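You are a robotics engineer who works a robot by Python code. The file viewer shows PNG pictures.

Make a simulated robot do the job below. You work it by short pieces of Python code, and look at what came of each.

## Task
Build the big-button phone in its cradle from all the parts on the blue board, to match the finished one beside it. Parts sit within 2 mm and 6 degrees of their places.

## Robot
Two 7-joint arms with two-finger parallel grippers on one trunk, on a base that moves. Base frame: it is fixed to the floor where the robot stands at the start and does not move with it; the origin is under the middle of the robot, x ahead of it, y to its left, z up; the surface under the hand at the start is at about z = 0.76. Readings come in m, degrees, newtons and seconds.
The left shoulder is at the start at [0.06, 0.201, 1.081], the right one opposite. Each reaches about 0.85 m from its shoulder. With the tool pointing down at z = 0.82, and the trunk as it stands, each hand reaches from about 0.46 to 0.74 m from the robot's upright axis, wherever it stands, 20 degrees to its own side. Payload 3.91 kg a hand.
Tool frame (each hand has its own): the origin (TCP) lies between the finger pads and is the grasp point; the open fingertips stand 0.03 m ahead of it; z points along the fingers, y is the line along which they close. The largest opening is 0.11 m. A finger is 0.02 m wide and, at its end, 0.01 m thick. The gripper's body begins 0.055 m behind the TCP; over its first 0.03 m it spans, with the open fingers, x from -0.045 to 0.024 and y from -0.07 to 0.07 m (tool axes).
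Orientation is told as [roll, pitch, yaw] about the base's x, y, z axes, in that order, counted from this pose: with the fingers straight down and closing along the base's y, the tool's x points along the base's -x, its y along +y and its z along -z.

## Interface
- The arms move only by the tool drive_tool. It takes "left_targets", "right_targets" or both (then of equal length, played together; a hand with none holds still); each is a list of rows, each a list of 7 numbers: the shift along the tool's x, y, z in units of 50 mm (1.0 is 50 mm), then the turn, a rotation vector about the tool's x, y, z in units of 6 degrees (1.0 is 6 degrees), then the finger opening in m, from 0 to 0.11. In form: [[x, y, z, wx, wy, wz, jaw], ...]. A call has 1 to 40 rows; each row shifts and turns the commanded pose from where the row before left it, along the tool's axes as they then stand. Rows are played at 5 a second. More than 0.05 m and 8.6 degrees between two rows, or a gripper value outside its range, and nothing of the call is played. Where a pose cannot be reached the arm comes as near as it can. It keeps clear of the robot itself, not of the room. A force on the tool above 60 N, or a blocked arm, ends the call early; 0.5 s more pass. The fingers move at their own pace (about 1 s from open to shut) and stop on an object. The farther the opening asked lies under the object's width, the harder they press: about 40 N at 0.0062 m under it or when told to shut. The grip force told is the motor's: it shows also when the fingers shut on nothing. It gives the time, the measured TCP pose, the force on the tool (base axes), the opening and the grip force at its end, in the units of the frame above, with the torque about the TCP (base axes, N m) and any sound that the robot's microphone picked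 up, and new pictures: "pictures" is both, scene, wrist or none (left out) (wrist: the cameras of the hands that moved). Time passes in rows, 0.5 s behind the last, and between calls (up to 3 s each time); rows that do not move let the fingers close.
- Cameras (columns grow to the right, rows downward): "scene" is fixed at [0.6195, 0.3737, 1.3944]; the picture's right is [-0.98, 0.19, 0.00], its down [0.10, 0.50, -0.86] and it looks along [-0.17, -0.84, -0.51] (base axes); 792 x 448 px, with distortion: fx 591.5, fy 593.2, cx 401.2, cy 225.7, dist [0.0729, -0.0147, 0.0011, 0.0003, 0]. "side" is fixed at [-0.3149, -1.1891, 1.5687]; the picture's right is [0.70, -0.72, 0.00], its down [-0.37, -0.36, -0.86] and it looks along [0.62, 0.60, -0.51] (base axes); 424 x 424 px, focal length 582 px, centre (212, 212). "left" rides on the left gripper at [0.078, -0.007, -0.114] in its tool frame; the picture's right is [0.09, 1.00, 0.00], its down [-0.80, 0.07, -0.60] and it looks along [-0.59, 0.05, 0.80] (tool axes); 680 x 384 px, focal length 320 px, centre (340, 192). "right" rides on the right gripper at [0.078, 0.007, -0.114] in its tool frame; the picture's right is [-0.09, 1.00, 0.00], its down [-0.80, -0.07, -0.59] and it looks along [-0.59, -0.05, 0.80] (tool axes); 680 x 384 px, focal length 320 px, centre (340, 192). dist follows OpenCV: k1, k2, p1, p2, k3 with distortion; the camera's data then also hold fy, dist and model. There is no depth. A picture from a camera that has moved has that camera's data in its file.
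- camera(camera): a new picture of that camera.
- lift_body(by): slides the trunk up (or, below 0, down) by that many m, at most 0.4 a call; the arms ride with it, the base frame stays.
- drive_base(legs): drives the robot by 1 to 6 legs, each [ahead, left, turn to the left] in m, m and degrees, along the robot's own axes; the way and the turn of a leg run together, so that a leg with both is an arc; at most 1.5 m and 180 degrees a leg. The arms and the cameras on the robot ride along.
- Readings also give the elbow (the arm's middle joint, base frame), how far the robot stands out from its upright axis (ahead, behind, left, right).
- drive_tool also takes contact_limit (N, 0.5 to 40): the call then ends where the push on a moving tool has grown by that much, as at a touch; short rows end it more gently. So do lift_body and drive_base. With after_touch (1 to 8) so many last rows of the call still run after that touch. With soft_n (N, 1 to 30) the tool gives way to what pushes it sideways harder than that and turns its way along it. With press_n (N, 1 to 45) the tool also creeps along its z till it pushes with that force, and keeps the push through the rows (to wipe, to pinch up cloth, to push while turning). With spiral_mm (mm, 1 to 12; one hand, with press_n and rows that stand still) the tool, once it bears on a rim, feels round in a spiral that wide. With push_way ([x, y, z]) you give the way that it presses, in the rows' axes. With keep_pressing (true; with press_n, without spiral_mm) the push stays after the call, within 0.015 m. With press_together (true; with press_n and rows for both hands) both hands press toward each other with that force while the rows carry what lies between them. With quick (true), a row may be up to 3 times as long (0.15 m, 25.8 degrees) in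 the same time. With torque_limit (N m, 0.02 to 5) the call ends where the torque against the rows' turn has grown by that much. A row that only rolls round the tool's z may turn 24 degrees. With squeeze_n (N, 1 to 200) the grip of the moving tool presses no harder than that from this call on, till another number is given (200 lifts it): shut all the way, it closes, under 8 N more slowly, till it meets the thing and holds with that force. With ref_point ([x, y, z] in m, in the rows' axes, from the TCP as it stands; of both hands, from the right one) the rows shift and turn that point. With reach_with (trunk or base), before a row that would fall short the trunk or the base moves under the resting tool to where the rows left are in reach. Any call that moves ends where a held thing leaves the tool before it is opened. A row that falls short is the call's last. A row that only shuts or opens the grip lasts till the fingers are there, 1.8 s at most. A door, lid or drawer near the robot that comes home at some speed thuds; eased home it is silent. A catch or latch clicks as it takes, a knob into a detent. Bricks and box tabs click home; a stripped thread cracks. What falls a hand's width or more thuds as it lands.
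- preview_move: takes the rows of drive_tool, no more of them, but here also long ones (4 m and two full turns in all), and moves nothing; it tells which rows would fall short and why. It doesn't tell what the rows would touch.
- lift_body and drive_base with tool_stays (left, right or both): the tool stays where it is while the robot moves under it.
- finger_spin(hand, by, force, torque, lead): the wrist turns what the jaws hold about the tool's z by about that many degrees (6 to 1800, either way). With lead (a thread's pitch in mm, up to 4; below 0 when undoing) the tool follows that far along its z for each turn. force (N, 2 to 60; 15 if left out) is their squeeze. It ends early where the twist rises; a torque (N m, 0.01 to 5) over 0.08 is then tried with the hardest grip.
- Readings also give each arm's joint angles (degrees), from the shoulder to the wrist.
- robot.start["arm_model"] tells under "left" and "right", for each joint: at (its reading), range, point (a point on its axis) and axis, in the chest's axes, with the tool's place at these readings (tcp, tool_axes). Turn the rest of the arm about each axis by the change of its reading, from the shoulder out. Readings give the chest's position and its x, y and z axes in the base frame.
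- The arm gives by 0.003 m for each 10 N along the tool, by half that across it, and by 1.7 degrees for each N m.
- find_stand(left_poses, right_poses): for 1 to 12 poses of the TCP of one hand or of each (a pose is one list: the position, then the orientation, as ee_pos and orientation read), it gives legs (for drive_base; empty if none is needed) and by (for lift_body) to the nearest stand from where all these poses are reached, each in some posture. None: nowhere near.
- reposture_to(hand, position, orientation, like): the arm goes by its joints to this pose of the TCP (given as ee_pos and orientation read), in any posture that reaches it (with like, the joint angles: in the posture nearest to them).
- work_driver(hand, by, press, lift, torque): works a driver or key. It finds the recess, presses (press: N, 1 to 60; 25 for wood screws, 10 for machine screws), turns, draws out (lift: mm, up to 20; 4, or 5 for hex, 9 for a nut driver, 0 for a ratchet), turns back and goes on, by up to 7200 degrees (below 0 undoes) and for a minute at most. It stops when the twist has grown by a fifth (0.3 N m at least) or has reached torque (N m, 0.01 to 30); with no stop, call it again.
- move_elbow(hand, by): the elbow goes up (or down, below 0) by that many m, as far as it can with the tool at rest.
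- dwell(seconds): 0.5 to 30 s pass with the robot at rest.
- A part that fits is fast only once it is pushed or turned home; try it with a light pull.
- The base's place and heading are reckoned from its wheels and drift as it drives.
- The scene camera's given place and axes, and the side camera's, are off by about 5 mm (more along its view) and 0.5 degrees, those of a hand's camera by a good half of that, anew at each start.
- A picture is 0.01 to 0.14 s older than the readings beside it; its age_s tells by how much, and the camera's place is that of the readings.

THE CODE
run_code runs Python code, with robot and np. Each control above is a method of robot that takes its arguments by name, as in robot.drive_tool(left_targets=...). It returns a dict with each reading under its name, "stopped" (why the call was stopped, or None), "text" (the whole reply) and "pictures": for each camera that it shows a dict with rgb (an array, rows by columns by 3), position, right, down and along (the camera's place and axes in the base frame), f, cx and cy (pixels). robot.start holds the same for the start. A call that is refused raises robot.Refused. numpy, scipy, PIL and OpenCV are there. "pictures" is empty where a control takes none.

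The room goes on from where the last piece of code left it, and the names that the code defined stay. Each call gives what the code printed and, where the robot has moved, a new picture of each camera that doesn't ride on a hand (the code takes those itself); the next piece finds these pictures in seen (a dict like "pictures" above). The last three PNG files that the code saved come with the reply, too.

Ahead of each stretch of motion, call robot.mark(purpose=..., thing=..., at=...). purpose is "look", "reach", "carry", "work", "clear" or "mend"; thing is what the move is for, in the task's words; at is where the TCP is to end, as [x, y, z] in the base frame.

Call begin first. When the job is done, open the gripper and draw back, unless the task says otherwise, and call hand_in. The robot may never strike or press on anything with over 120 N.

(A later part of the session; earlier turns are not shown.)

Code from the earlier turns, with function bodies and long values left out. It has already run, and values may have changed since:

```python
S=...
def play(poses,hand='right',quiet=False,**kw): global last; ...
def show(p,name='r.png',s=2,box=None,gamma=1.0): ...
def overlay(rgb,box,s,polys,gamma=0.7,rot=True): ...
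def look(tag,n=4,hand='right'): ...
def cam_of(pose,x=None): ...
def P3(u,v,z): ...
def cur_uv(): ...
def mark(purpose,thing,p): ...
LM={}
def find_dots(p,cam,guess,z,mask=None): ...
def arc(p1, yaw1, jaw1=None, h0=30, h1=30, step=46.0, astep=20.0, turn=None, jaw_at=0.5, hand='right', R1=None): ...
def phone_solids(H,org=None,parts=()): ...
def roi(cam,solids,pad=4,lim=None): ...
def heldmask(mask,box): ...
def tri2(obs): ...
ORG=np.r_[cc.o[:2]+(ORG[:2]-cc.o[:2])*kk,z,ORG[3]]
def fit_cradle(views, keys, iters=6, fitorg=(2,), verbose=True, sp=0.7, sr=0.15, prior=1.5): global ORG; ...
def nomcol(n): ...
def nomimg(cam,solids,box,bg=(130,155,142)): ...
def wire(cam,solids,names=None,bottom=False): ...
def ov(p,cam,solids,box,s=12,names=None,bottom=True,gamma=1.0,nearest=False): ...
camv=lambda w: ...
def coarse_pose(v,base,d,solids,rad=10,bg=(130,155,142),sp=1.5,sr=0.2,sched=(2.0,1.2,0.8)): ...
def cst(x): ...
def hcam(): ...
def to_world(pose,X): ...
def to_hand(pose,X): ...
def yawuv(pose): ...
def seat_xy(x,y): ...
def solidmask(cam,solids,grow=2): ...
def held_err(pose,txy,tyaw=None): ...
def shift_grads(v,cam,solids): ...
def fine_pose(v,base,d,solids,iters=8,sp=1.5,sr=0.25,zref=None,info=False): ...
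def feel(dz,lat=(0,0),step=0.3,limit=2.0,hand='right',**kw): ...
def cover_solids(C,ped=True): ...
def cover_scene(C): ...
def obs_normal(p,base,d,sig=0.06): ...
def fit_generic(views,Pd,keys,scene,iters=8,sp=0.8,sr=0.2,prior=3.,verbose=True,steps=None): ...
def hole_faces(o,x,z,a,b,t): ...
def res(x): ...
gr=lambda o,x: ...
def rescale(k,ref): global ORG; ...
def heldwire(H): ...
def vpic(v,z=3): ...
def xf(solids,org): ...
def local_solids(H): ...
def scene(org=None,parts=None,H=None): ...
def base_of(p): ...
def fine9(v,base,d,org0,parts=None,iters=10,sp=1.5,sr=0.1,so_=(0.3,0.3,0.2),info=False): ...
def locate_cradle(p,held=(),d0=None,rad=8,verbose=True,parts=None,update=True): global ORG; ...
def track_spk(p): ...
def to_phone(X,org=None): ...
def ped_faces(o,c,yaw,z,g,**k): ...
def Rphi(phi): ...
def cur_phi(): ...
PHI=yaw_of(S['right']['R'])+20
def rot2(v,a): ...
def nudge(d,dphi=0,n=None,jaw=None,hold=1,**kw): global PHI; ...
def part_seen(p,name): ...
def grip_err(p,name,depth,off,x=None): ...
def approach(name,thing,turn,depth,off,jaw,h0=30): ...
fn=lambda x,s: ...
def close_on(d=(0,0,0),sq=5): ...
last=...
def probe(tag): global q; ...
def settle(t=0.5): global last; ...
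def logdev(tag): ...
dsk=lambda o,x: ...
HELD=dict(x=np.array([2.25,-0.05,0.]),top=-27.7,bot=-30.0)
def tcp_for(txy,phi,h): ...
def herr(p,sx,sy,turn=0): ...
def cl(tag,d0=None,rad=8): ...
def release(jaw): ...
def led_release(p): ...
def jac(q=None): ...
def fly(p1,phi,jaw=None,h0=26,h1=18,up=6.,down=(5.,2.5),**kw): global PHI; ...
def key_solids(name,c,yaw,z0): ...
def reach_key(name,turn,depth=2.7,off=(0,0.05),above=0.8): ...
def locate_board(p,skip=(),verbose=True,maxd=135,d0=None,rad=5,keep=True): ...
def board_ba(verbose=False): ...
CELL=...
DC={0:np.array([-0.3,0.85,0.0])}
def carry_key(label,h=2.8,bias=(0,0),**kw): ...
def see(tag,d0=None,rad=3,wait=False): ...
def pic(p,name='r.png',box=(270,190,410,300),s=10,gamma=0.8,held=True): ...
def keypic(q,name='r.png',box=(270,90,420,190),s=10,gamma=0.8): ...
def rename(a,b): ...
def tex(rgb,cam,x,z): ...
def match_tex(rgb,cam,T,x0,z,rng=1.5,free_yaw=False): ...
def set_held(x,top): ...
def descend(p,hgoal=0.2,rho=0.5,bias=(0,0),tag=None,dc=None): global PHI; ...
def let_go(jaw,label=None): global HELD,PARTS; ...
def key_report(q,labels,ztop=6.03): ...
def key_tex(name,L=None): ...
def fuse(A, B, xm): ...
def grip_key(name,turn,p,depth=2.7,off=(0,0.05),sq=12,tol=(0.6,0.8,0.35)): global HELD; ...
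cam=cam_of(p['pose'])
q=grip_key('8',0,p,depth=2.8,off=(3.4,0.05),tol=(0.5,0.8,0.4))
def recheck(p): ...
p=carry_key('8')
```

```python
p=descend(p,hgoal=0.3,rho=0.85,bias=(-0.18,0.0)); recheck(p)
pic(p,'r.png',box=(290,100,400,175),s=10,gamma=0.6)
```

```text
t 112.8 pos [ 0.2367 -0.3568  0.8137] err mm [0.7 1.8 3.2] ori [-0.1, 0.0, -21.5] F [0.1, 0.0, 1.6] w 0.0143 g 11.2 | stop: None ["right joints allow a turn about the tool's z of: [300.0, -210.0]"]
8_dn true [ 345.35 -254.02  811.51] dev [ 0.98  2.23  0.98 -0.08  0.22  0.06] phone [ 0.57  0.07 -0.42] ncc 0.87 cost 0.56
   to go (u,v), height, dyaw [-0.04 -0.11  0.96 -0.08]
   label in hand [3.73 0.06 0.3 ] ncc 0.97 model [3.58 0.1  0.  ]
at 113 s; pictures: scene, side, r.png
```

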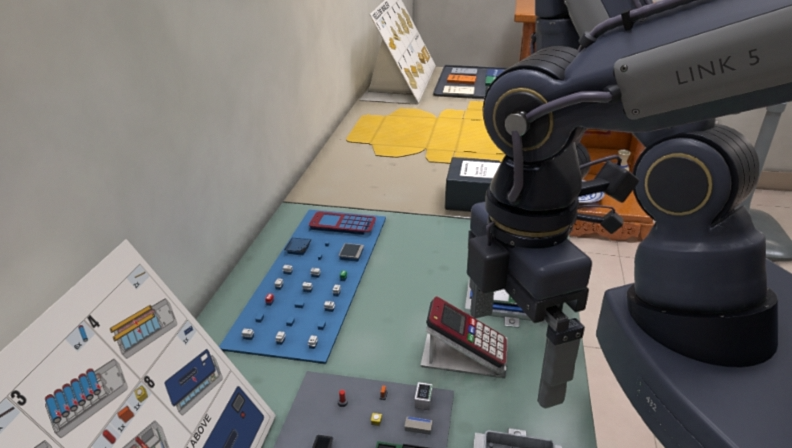

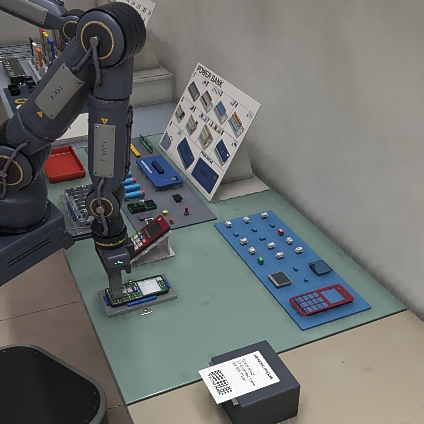

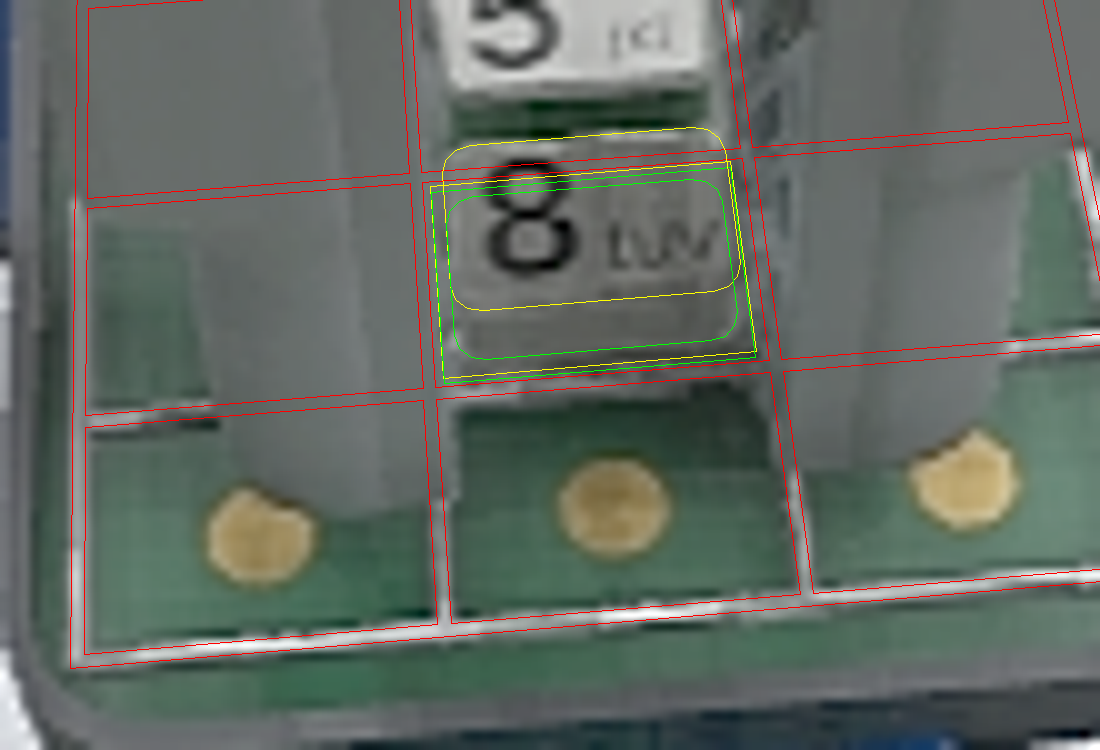

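```python
q=let_go(0.022); key_report(q,['5','2'])
keypic(q,'r.png',s=8)
```

```text
t 113.3 pos [ 0.2353 -0.3558  0.8122] err mm [-0.7  2.8  1.7] ori [0.0, 0.1, -21.5] F [-0.3, 0.9, -0.9] w 0.0218 g 0.1 | stop: None ["right joints allow a turn about the tool's z of: [300.0, -210.0]"]
8_rel true [ 345.16 -253.6   810.77] dev [ 0.79  2.65  0.24  0.04 -0.05 -0.  ] phone [ 0.57  0.32 -0.34] ncc 0.80 cost 0.59
   key 8 off [0.05 0.26] yaw 0.3 ncc 0.98
   key 5 off [ 0.24 -0.13] yaw -0.2 ncc 0.95
   key 2 off [ 0.45 -0.07] yaw -0.1 ncc 0.97
at 113 s; pictures: scene, side, r.png
```

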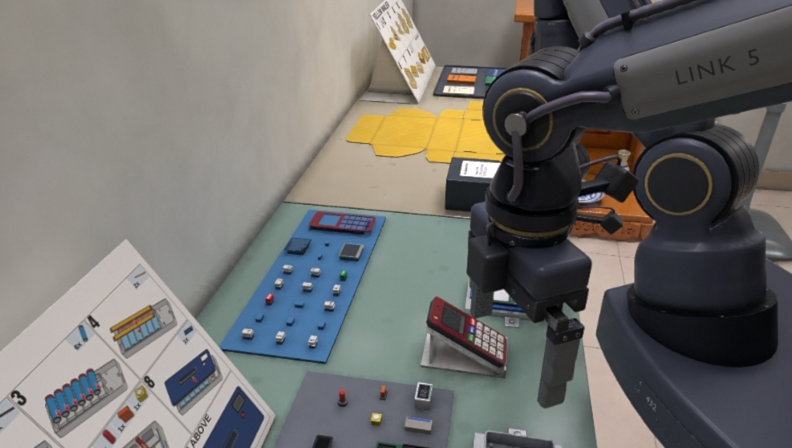

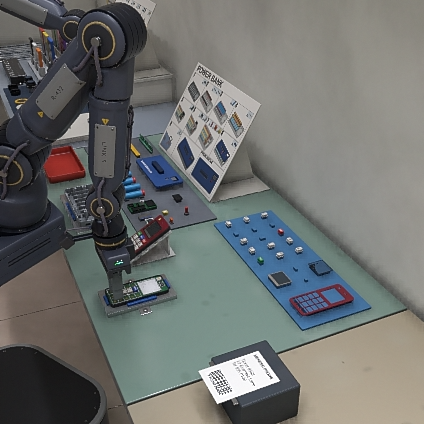

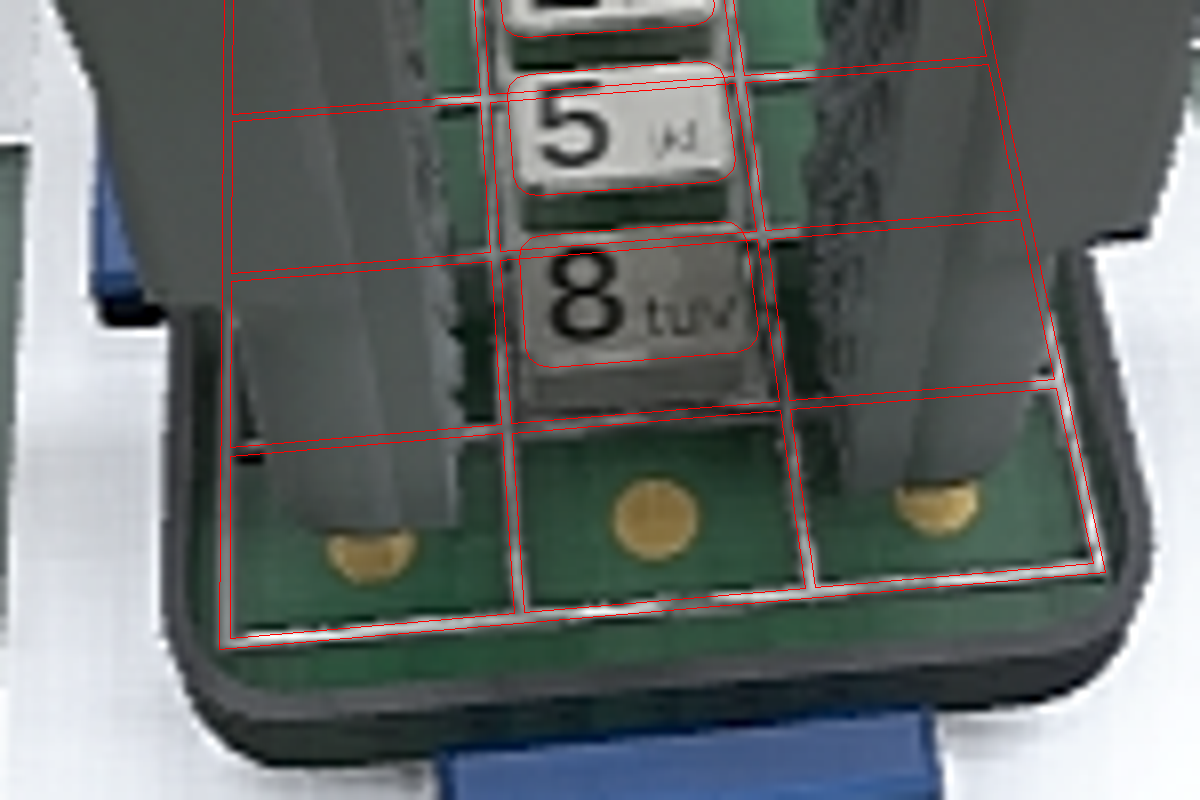

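```python
DC[0]=np.array([0.45,1.9,0.2])
p,e=reach_key('0',0,depth=2.5,off=(3.2,0.05),above=0.0)
show(p,'r2.png',s=2,box=(0,0,680,300))
```

```text
t 117.4 pos [ 0.6009 -0.504   0.8065] err mm [-1.4  1.8  0.5] ori [-0.2, 0.1, -111.4] F [-0.5, 0.5, 0.9] w 0.0218 g 0.1 | stop: None ["right joints allow a turn about the tool's z of: [120.0, -270.0]"]
0_at true [ 737.44 -268.49  805.54] dev [-1.54  0.77 -0.42  0.01  0.04 -0.09] n 6 rms 0.32  
to go [ 1.82 -0.65  0.23] seen dyaw 0.52
at 117 s; pictures: scene, side, r2.png
```

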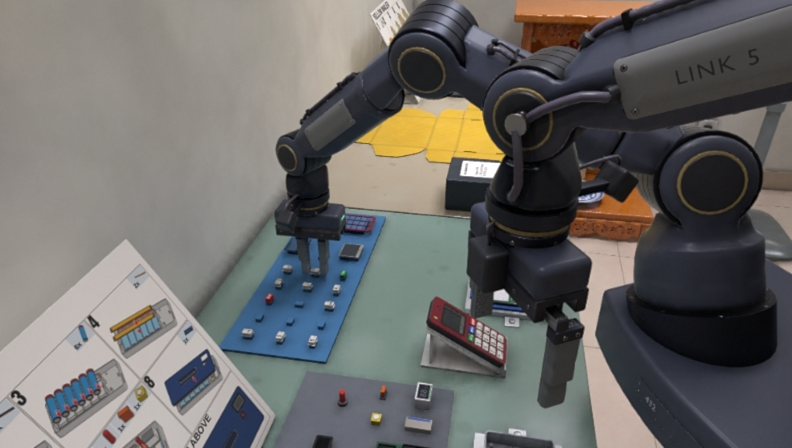

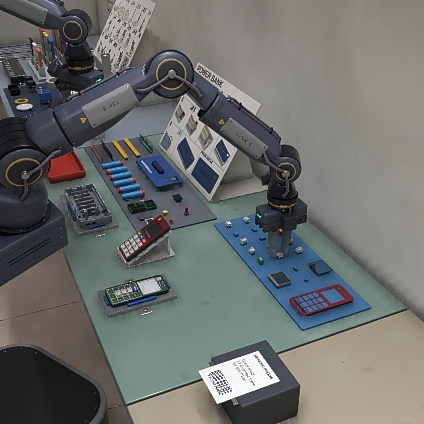

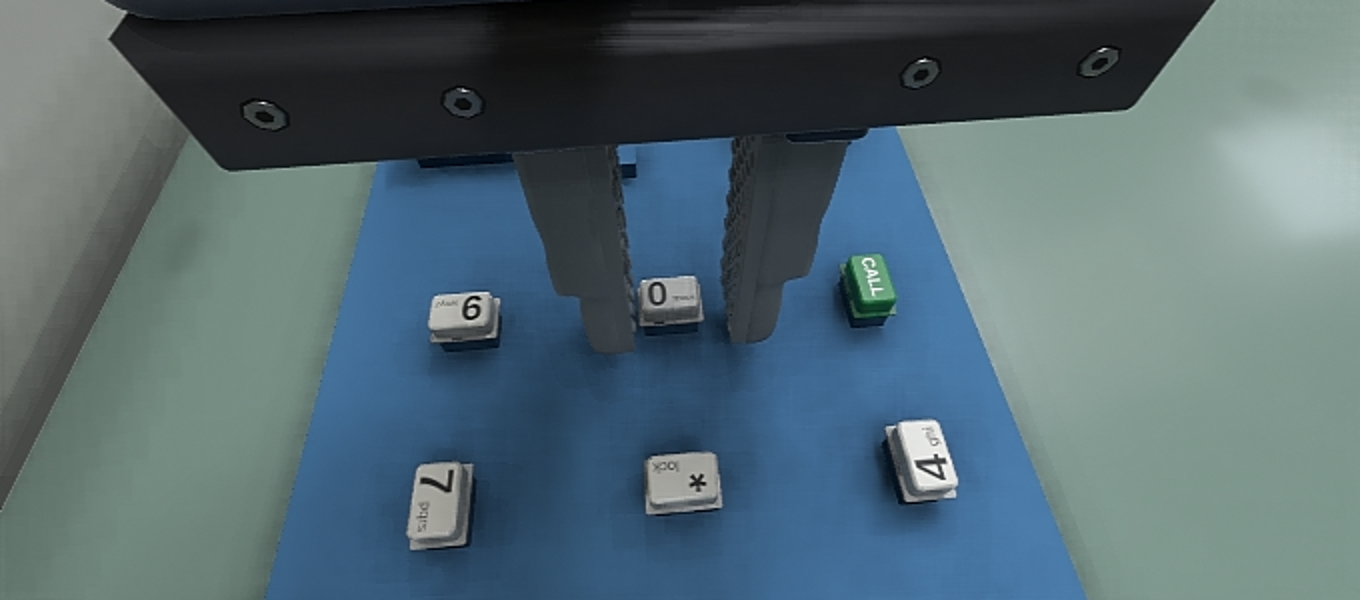

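```python
q=grip_key('0',0,p,depth=2.5,off=(3.2,0.05),tol=(0.5,0.8,0.4))
overlay(q['rgb'],(300,110,390,170),10,heldwire(HELD),0.7).save('r2.png')
assert 0.0132<last['right_width']<0.0148 and 1.6<30+HELD['top']<3.4 and HELD['x'][0]>2.3
p=carry_key('0'); recheck(p)
pic(p,'r.png',box=(290,100,400,175),s=10,gamma=0.6)
```

```text
t 118.8 pos [ 0.6028 -0.5045  0.8079] err mm [-1.2  2.5  1.7] ori [0.0, 0.2, -111.3] F [0.4, 0.4, -0.6] w 0.0138 g 10.7 | stop: None ["right joints allow a turn about the tool's z of: [120.0, -270.0]"]
0_held true [ 740.2  -269.78  806.54] dev [-0.75  0.06  0.31  0.01  0.08  0.14] n 5 rms 0.16  
in hand: before [  3.2    0.05 -27.5 ] after [  2.58  -0.8  -28.26] label [ 3.23 -0.35  0.  ] ncc 0.90 fit [ 2.81 -0.22  0.  ] -> x 2.97 depth 2.22 t 0.37 res -0.01 yaw before 0.13
t 122.7 pos [ 0.2233 -0.3521  0.8149] err mm [-2.   1.9  1.1] ori [0.1, 0.1, -21.9] F [0.0, 0.0, 0.0] w 0.0138 g 10.5 | stop: None ["right joints allow a turn about the tool's z of: [300.0, -210.0]"]
0_pre true [ 333.41 -253.55  813.98] dev [ 0.61  2.09  0.18 -0.09  0.28  0.06] phone [ 0.66  0.29 -0.48] ncc 0.83 cost 0.59
   to go (u,v), height, dyaw [ 0.17 -0.02  2.76  0.08]
   label in hand [ 2.89 -0.35 -0.04] ncc 0.90 model [2.97 0.1  0.  ]
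at 123 s; pictures: scene, side, r2.png, r.png
```

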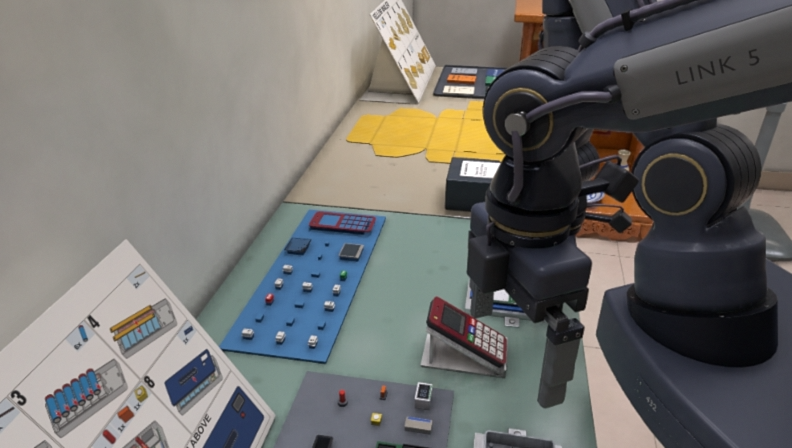

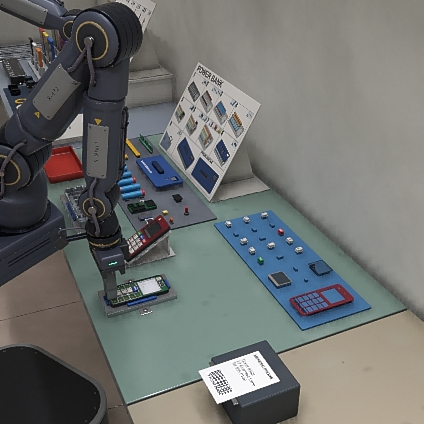

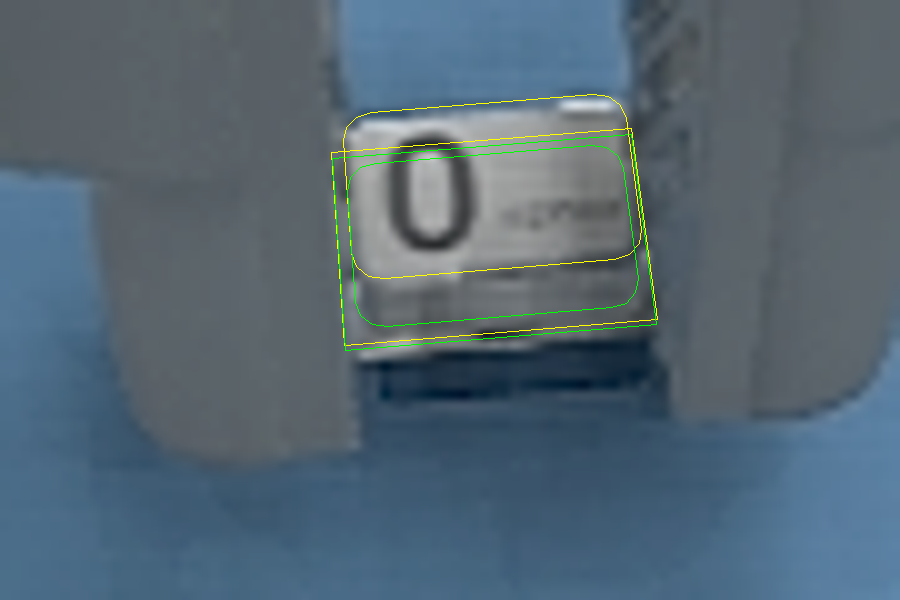

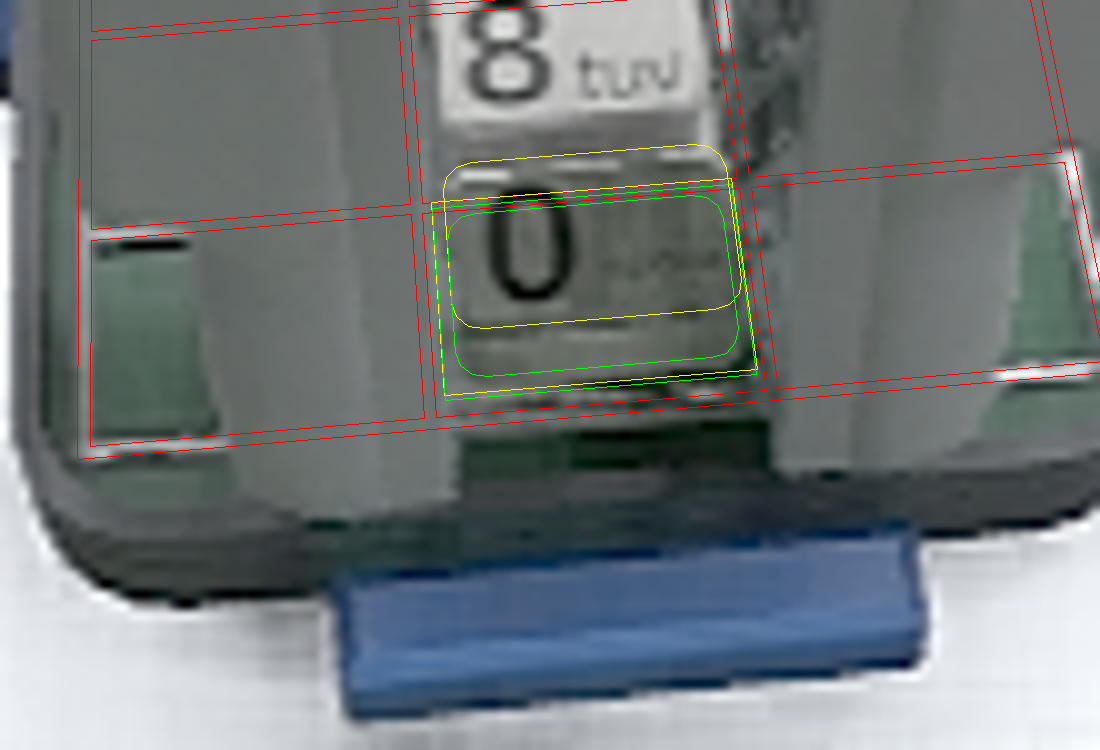

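```python
set_held([2.65,0.05,0],HELD['top']); p['err']=held_err(p['pose'],seat_xy(*CELL['0']),ORG[3]); print(p['err'].round(2))
p=descend(p,hgoal=0.35,rho=0.85,bias=(-0.05,0.0)); recheck(p)
pic(p,'r.png',box=(290,100,400,175),s=10,gamma=0.6)
```

```text
[0.49 0.02 2.77 0.08]
t 123.9 pos [ 0.2237 -0.3519  0.8123] err mm [-2.   2.3  0.9] ori [0.0, 0.1, -21.9] F [1.2, -0.5, 2.5] w 0.0138 g 10.6 | stop: None ["right joints allow a turn about the tool's z of: [300.0, -210.0]"]
0_dn true [ 333.78 -253.25  812.4 ] dev [ 0.53  2.33  1.02 -0.04  0.17  0.07] phone [ 0.57  0.32 -0.46] ncc 0.84 cost 0.59
   to go (u,v), height, dyaw [ 0.02 -0.29  1.18  0.16]
   label in hand [ 2.89 -0.36 -0.27] ncc 0.91 model [2.65 0.05 0.  ]
at 124 s; pictures: scene, side, r.png
```

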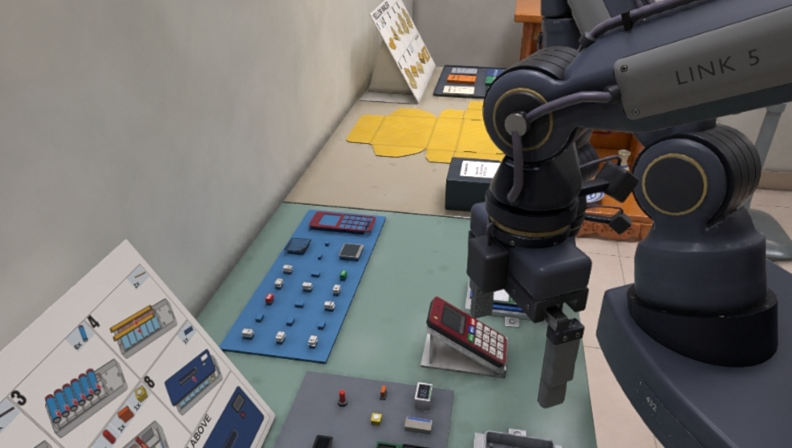

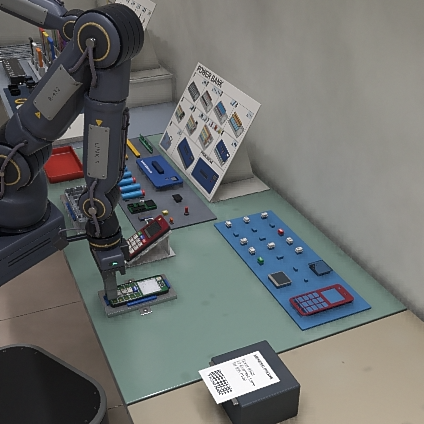

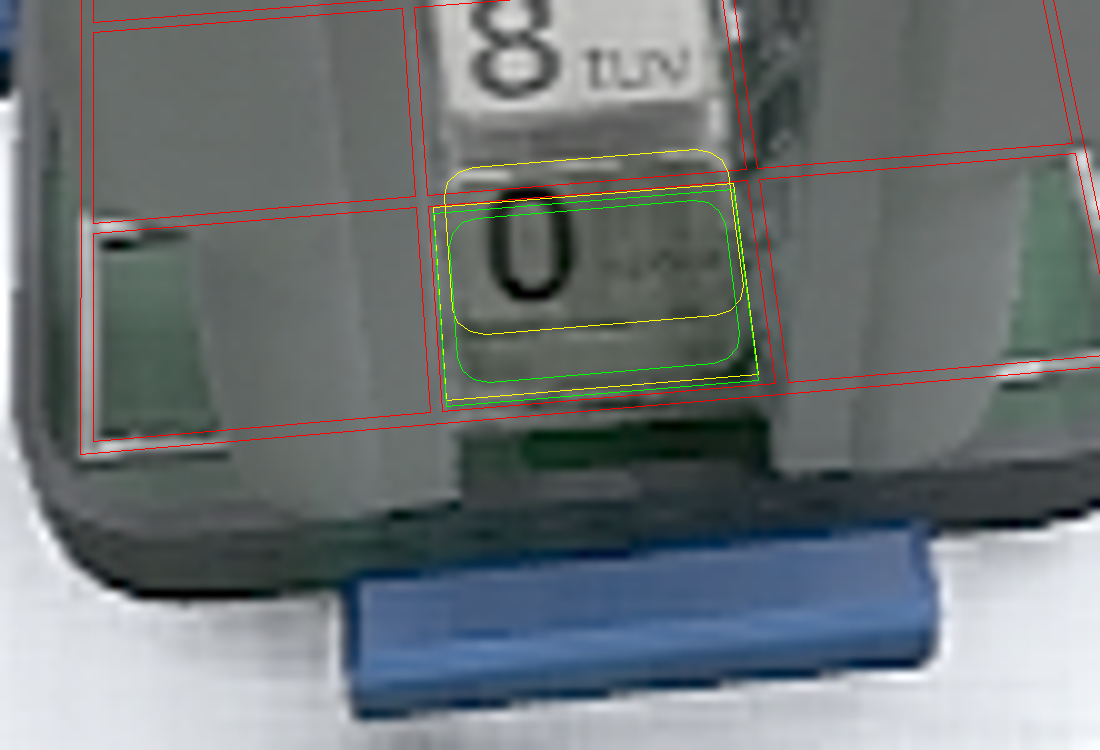

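```python
r=nudge((-0.1,-0.55,-0.3),n=1,hold=0)
p=see('0_dn2',p['d']); recheck(p); key_report(p,['8'])
pic(p,'r.png',box=(290,100,400,175),s=10,gamma=0.6)
```

```text
t 124.4 pos [ 0.2257 -0.3521  0.8129] err mm [0.2 2.5 1.8] ori [0.0, 0.1, -21.9] F [-0.1, -0.4, 0.2] w 0.0138 g 11.1 | stop: None ["right joints allow a turn about the tool's z of: [300.0, -210.0]"]
0_dn2 true [ 334.08 -253.68  811.68] dev [ 0.93  2.46  0.6  -0.07  0.19  0.02] phone [ 0.72  0.35 -0.33] ncc 0.84 cost 0.59
   to go (u,v), height, dyaw [-0.13  0.11  0.47  0.29]
   label in hand [ 2.92 -0.35  0.18] ncc 0.91 model [2.65 0.05 0.  ]
   key 8 off [-0.05  0.29] yaw 0.1 ncc 0.98
at 124 s; pictures: scene, side, r.png
```

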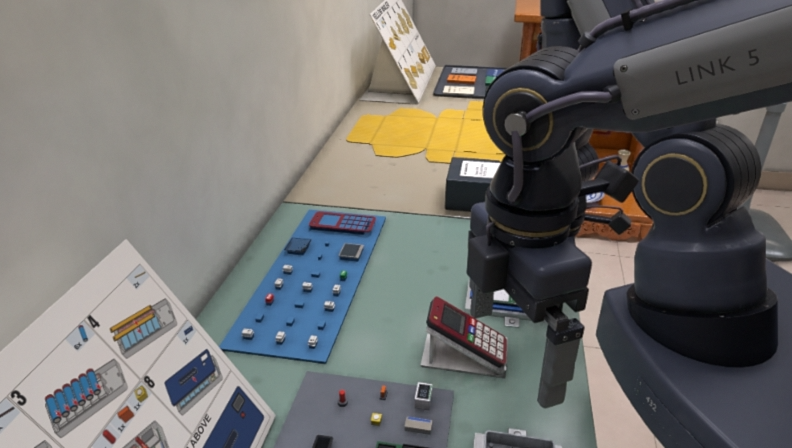

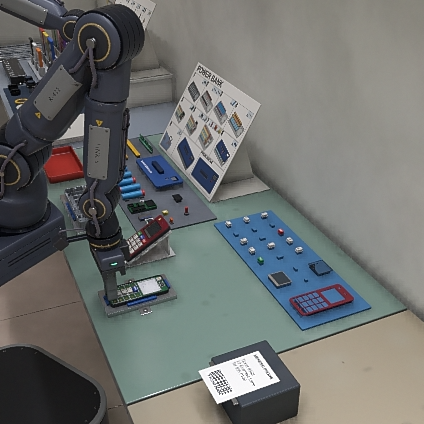

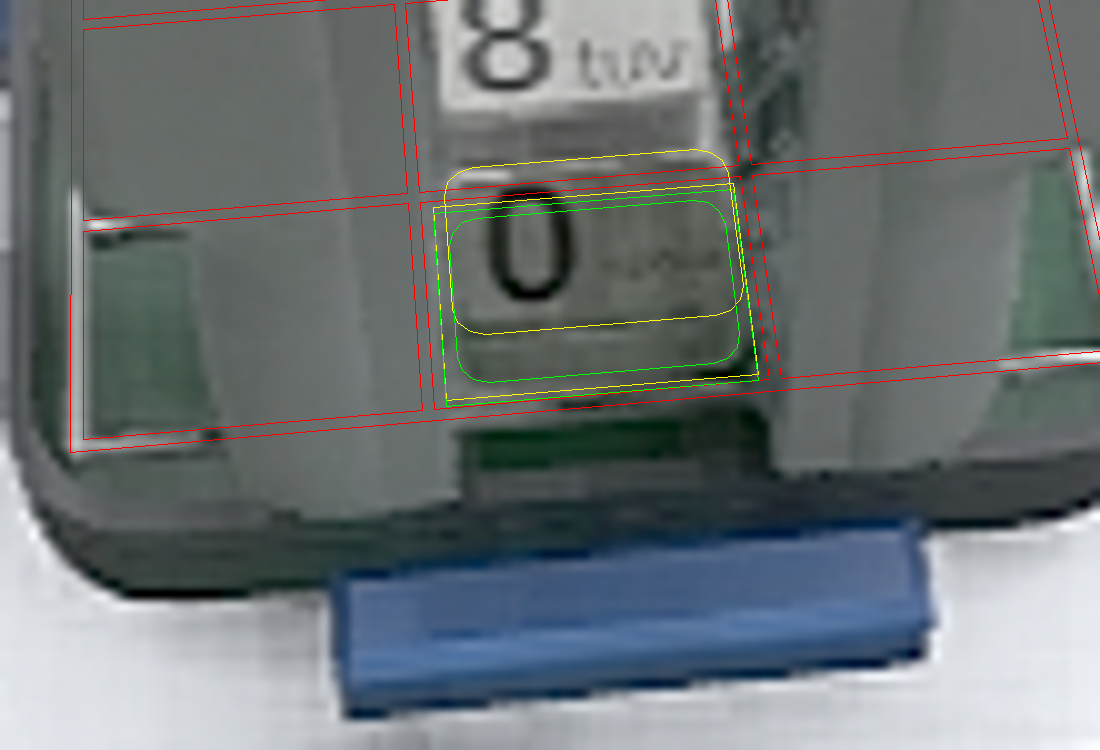

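```python
q=let_go(0.0175); key_report(q,['8','5'])
keypic(q,'r.png',s=8)
DB={0:np.array([0.5,0.3,-0.1]),-90:np.array([-0.5,0.3,-0.2]),90:np.array([0.0,0.3,-0.2])}
def reach_key(name,turn,depth=2.7,off=(0,0.05),above=0.0,jaw=0.0175,phi=None,**kw):
    L=LM[name]
    if phi is None:
        phi=L['x'][2]+turn
        while phi>169: phi-=360
        while phi<-211: phi+=360
    db=DB[int(round(phi/90))*90]
    tgt=np.r_[L['x'][:2]-rot2(off,phi),L['z']-depth+30]
    mark('reach','key %s on the blue board'%name,P3(*tgt))
    fly(tgt-db+[0,0,above],phi,jaw,**kw)
    p=look(name+'_at'); locate_board(p,d0=db); e=grip_err(p,name,depth,off); print('to go',e.round(2),'seen' if name in p['obs'] else 'NOT SEEN','dyaw',round(p['yaws'].get(name,np.nan)-L['x'][2],2))
    return p,e
assert q['pose'][0][2]<813
p,e=reach_key('4',-90,depth=2.5,off=(2.0,0.05))
show(p,'r2.png',s=2,box=(0,0,680,300))
```

```text
t 125.2 pos [ 0.2257 -0.3522  0.8124] err mm [0.2 2.4 1.3] ori [0.1, 0.2, -21.9] F [0.4, 0.6, 0.1] w 0.0179 g 0.0 | stop: None ["right joints allow a turn about the tool's z of: [300.0, -210.0]"]
0_rel true [ 334.02 -253.73  811.2 ] dev [ 0.87  2.4   0.12 -0.08  0.15  0.05] phone [ 0.51  0.27 -0.33] ncc 0.79 cost 0.63
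   key 0 off [ 0.39 -0.25] yaw -0.5 ncc 0.92
   key 8 off [0.04 0.32] yaw 0.4 ncc 0.98
   key 5 off [ 0.17 -0.04] yaw -0.6 ncc 0.95
t 129.3 pos [ 0.5685 -0.4478  0.8076] err mm [-2.  -0.4  1.6] ori [0.0, 0.2, -111.6] F [-0.7, -0.4, 0.0] w 0.0179 g 0.1 | stop: None ["right joints allow a turn about the tool's z of: [130.0, -280.0]"]
4_at true [ 689.25 -226.79  806.95] dev [ 0.19 -1.52  0.99 -0.06 -0.09  0.12] n 7 rms 0.30 dropped ['p5']
to go [-0.63  1.72 -1.19] seen dyaw -0.24
at 129 s; pictures: scene, side, r.png, r2.png
```

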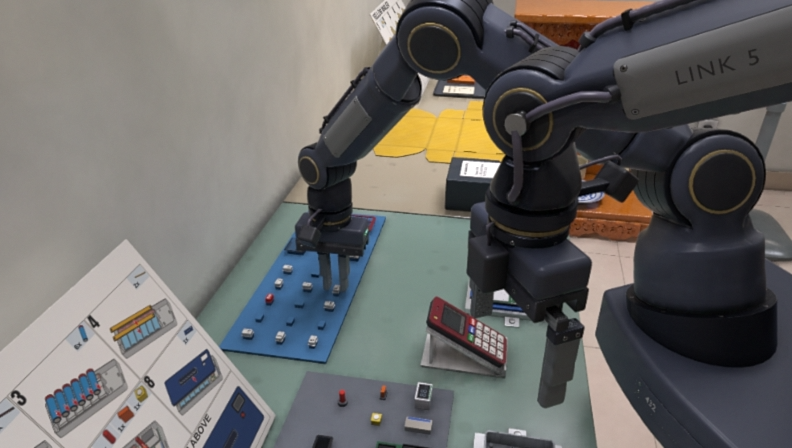

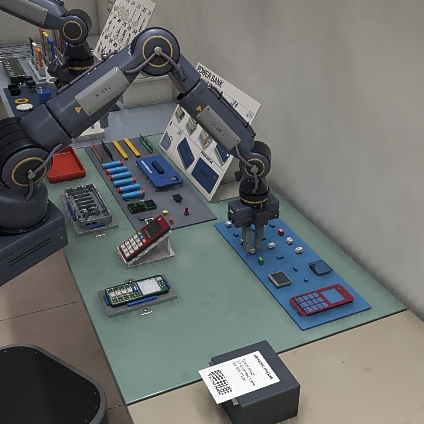

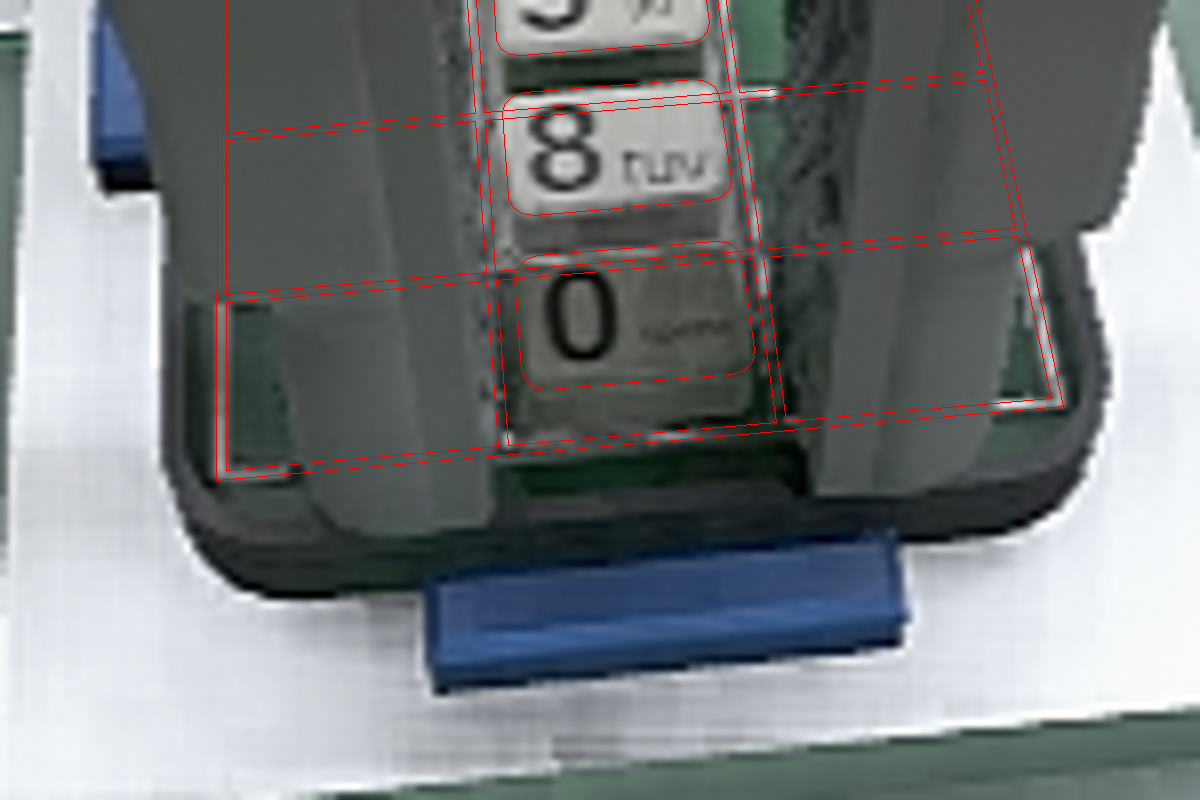

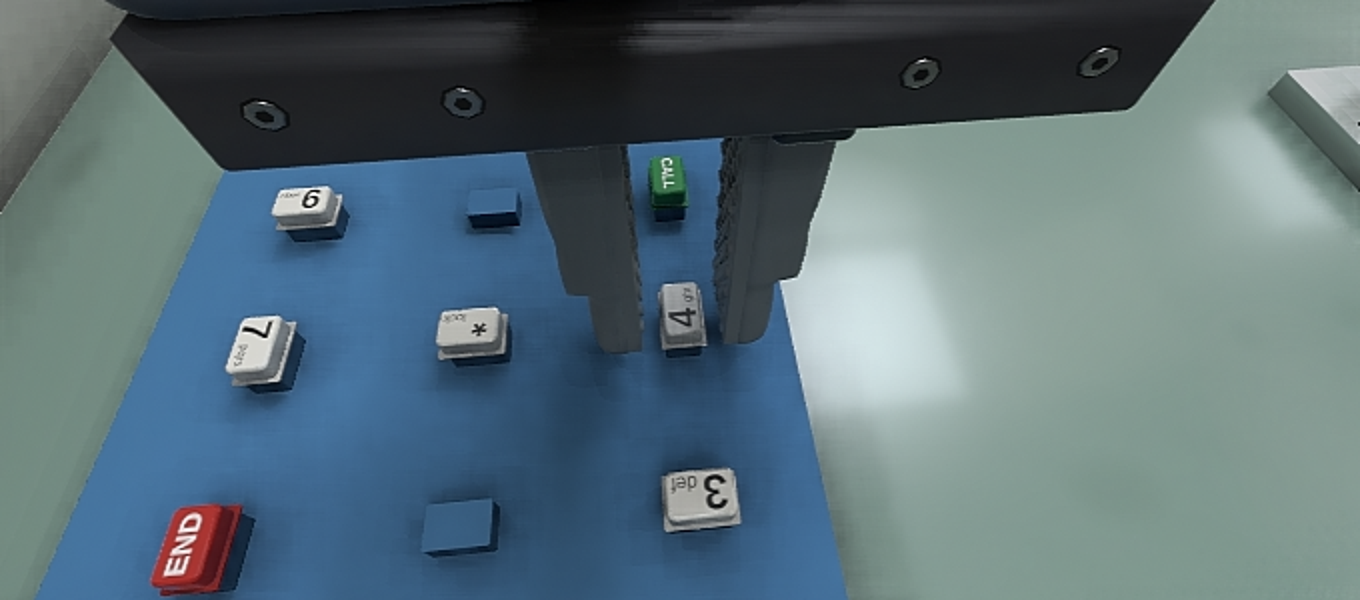

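```python
q=grip_key('4',-90,p,depth=2.5,off=(2.0,0.05),tol=(0.8,0.7,0.4))
overlay(q['rgb'],(300,105,390,170),10,heldwire(HELD),0.7).save('r2.png')
assert 0.0085<last['right_width']<0.0100 and 1.6<30+HELD['top']<3.2 and HELD['x'][0]>0.8
DC[-90]=np.array([0.0,1.6,0.1])
p=carry_key('4',h=3.2); recheck(p)
pic(p,'r.png',box=(280,95,410,180),s=10,gamma=0.6); show(p,'r3.png',s=2,box=(0,0,680,300))
```

```text
t 130.8 pos [ 0.5696 -0.4468  0.8054] err mm [-0.8 -1.3  0.6] ori [-0.1, 0.2, -111.7] F [0.3, 0.1, 0.3] w 0.0086 g 23.1 | stop: None ["right joints allow a turn about the tool's z of: [130.0, -280.0]"]
4_held true [ 688.55 -224.74  805.39] dev [ 0.15 -1.24  0.6   0.03 -0.08  0.06] n 6 rms 0.14 dropped ['p5']
in hand: before [  2.     0.05 -27.5 ] after [  2.32   0.24 -27.12] label [ 3.02 -0.05 90.  ] ncc 0.95 fit [ 2.99  0.05 90.  ] -> x 2.70 depth 3.05 t 0.98 res 0.70 yaw before 0.05
t 133.9 pos [ 0.2584 -0.3428  0.8143] err mm [-0.7  2.5  0.8] ori [-0.1, 0.2, -111.6] F [1.7, 0.4, -0.6] w 0.0086 g 22.4 | stop: None ["right joints allow a turn about the tool's z of: [200.0, -310.0]"]
4_pre true [ 360.77 -235.05  813.64] dev [-0.8   0.8   0.17 -0.25 -0.1   0.04] phone [-0.3  -0.19 -0.43] ncc 0.73 cost 0.60
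   to go (u,v), height, dyaw [ 0.2   0.3   3.27 -0.04]
   label in hand [ 2.85 -0.03 90.5 ] ncc 0.96 model [ 2.7  0.1 90. ]
at 134 s; pictures: scene, side, r2.png, r.png, r3.png
```

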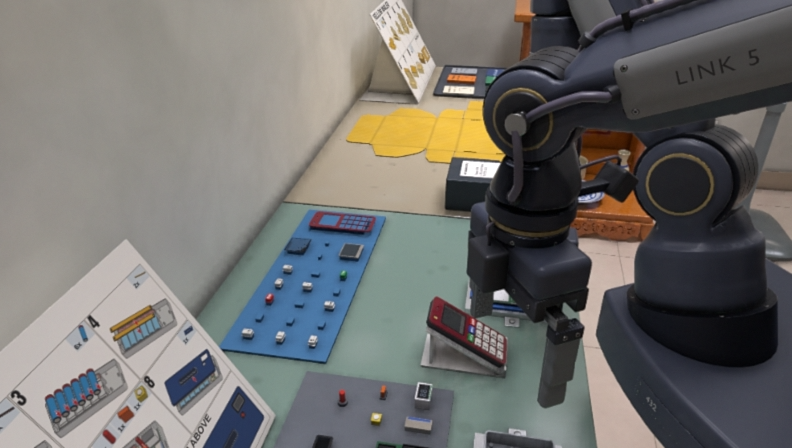

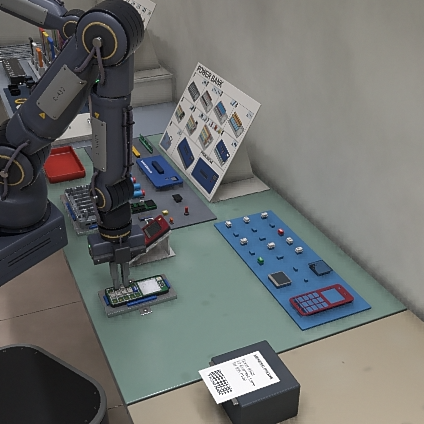

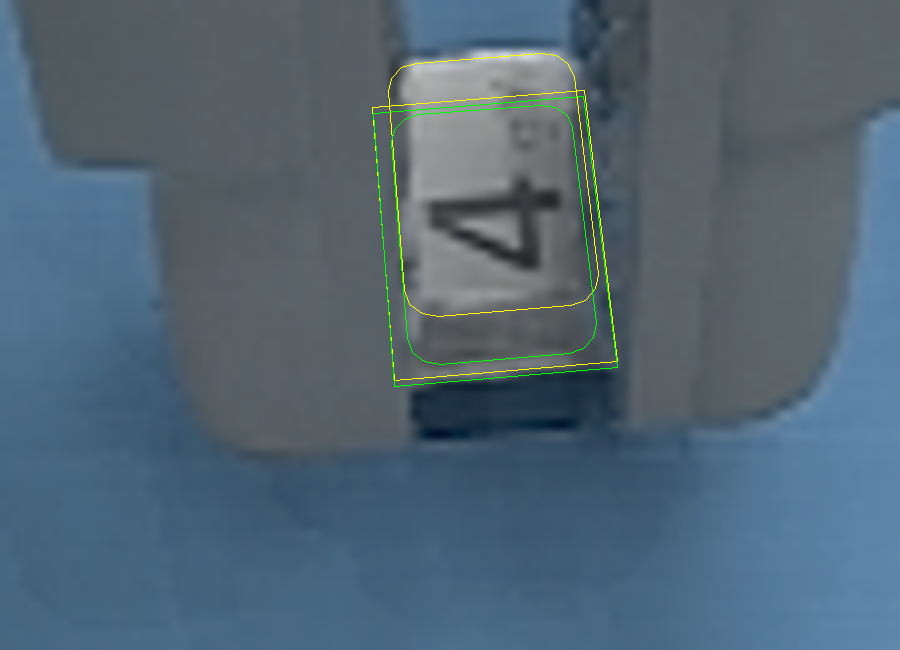

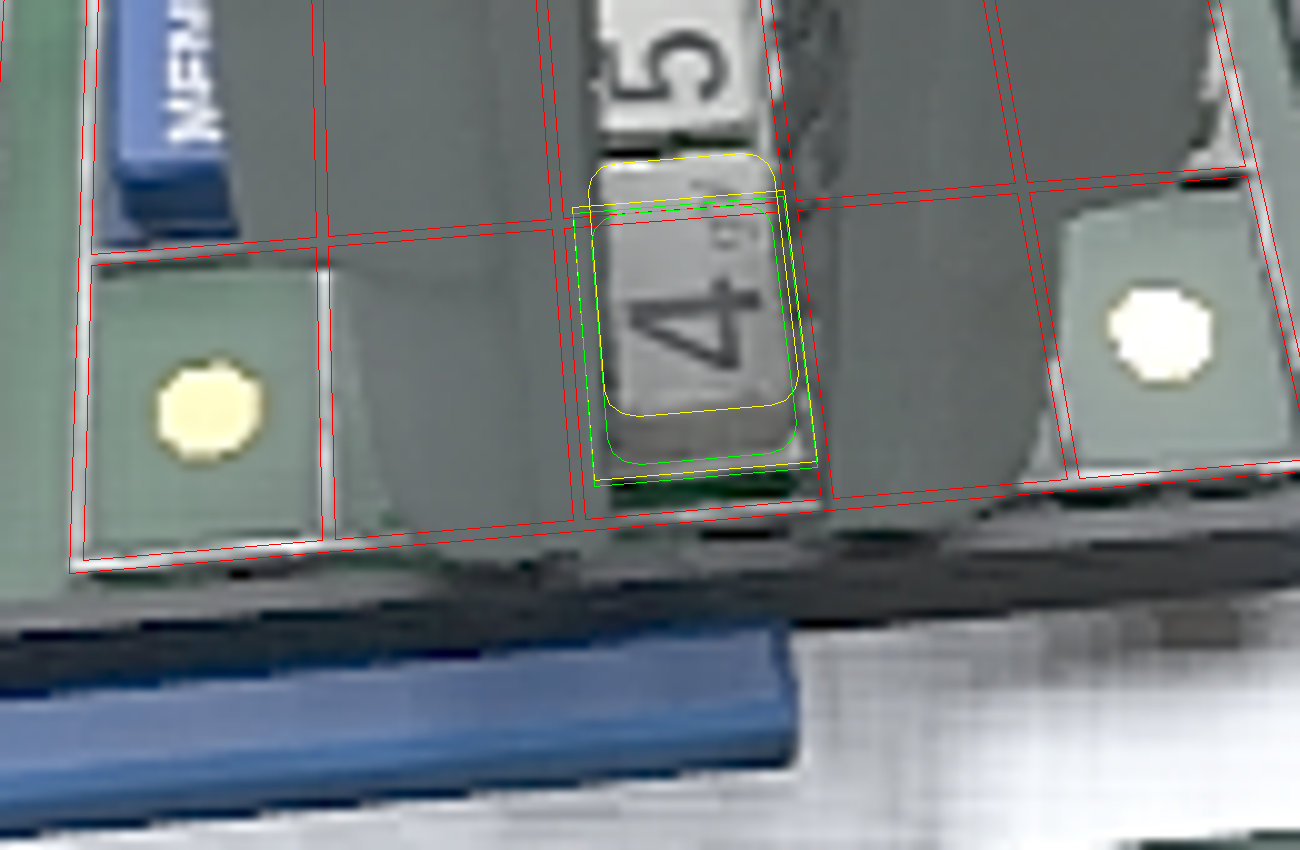

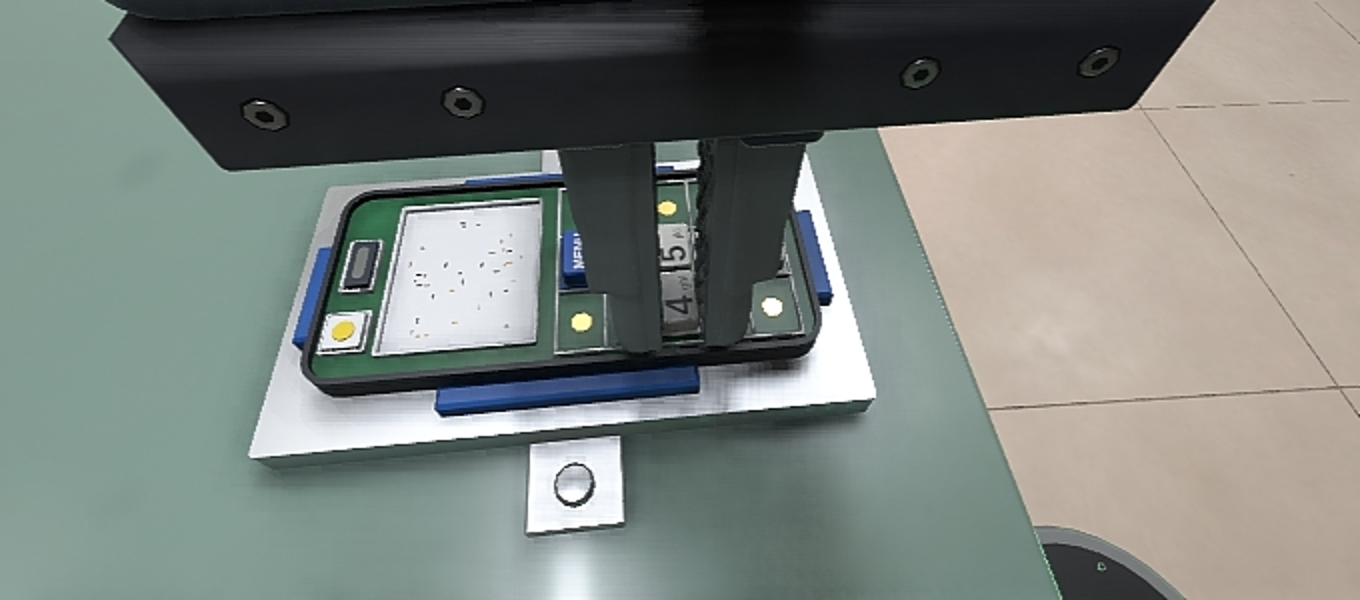

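```python
def descend(p,hgoal=0.3,rho=0.85,bias=(0,0),tag=None,dc=None):
    global PHI
    dc=DC.get(HELD['turn'],DC[0]) if dc is None else dc; e=p['err']; d=p['d'][:3]; k=(1-rho)*(d-dc)
    lat=e[:2]+k[:2]+np.array(bias); dz=hgoal-e[2]+k[2]; c=cur_uv(); s=S['right']
    if abs(e[3])>0.3: PHI+=e[3]
    R=Rphi(PHI); z1=min(0,2.5-e[2])
    pts=[c+np.r_[0.8*lat,z1],c+np.r_[0.95*lat,(z1+dz)/2],c+np.r_[lat,dz]]
    play([(P3(*x),R,s['jaw']) for x in pts])
    return see(tag or HELD['label']+'_dn',p['d'])
def reerr(p): p['err']=held_err(p['pose'],seat_xy(*CELL[HELD['label']]),ORG[3]); print('   now to go',p['err'].round(2))
set_held([2.85,0.03,90],HELD['top']); reerr(p)
DC[-90]=np.array([-0.5,1.1,0.1])
p=descend(p,hgoal=0.4); recheck(p)
pic(p,'r.png',box=(280,95,410,180),s=10,gamma=0.6)
```

```text
now to go [ 0.27  0.45  3.27 -0.04]
t 134.8 pos [ 0.2593 -0.3439  0.8125] err mm [-0.2  1.1  1.9] ori [-0.1, 0.1, -111.7] F [-0.1, 0.1, 0.2] w 0.0086 g 22.5 | stop: None ["right joints allow a turn about the tool's z of: [200.0, -310.0]"]
4_dn true [ 361.29 -234.51  811.36] dev [-0.5   0.93  0.75 -0.08 -0.07  0.02] phone [-0.17 -0.5  -0.36] ncc 0.80 cost 0.61
   to go (u,v), height, dyaw [-0.17 -0.4   0.99  0.03]
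   label in hand [ 2.86 -0.05 90.48] ncc 0.96 model [ 2.85  0.03 90.  ]
at 135 s; pictures: scene, side, r.png
```

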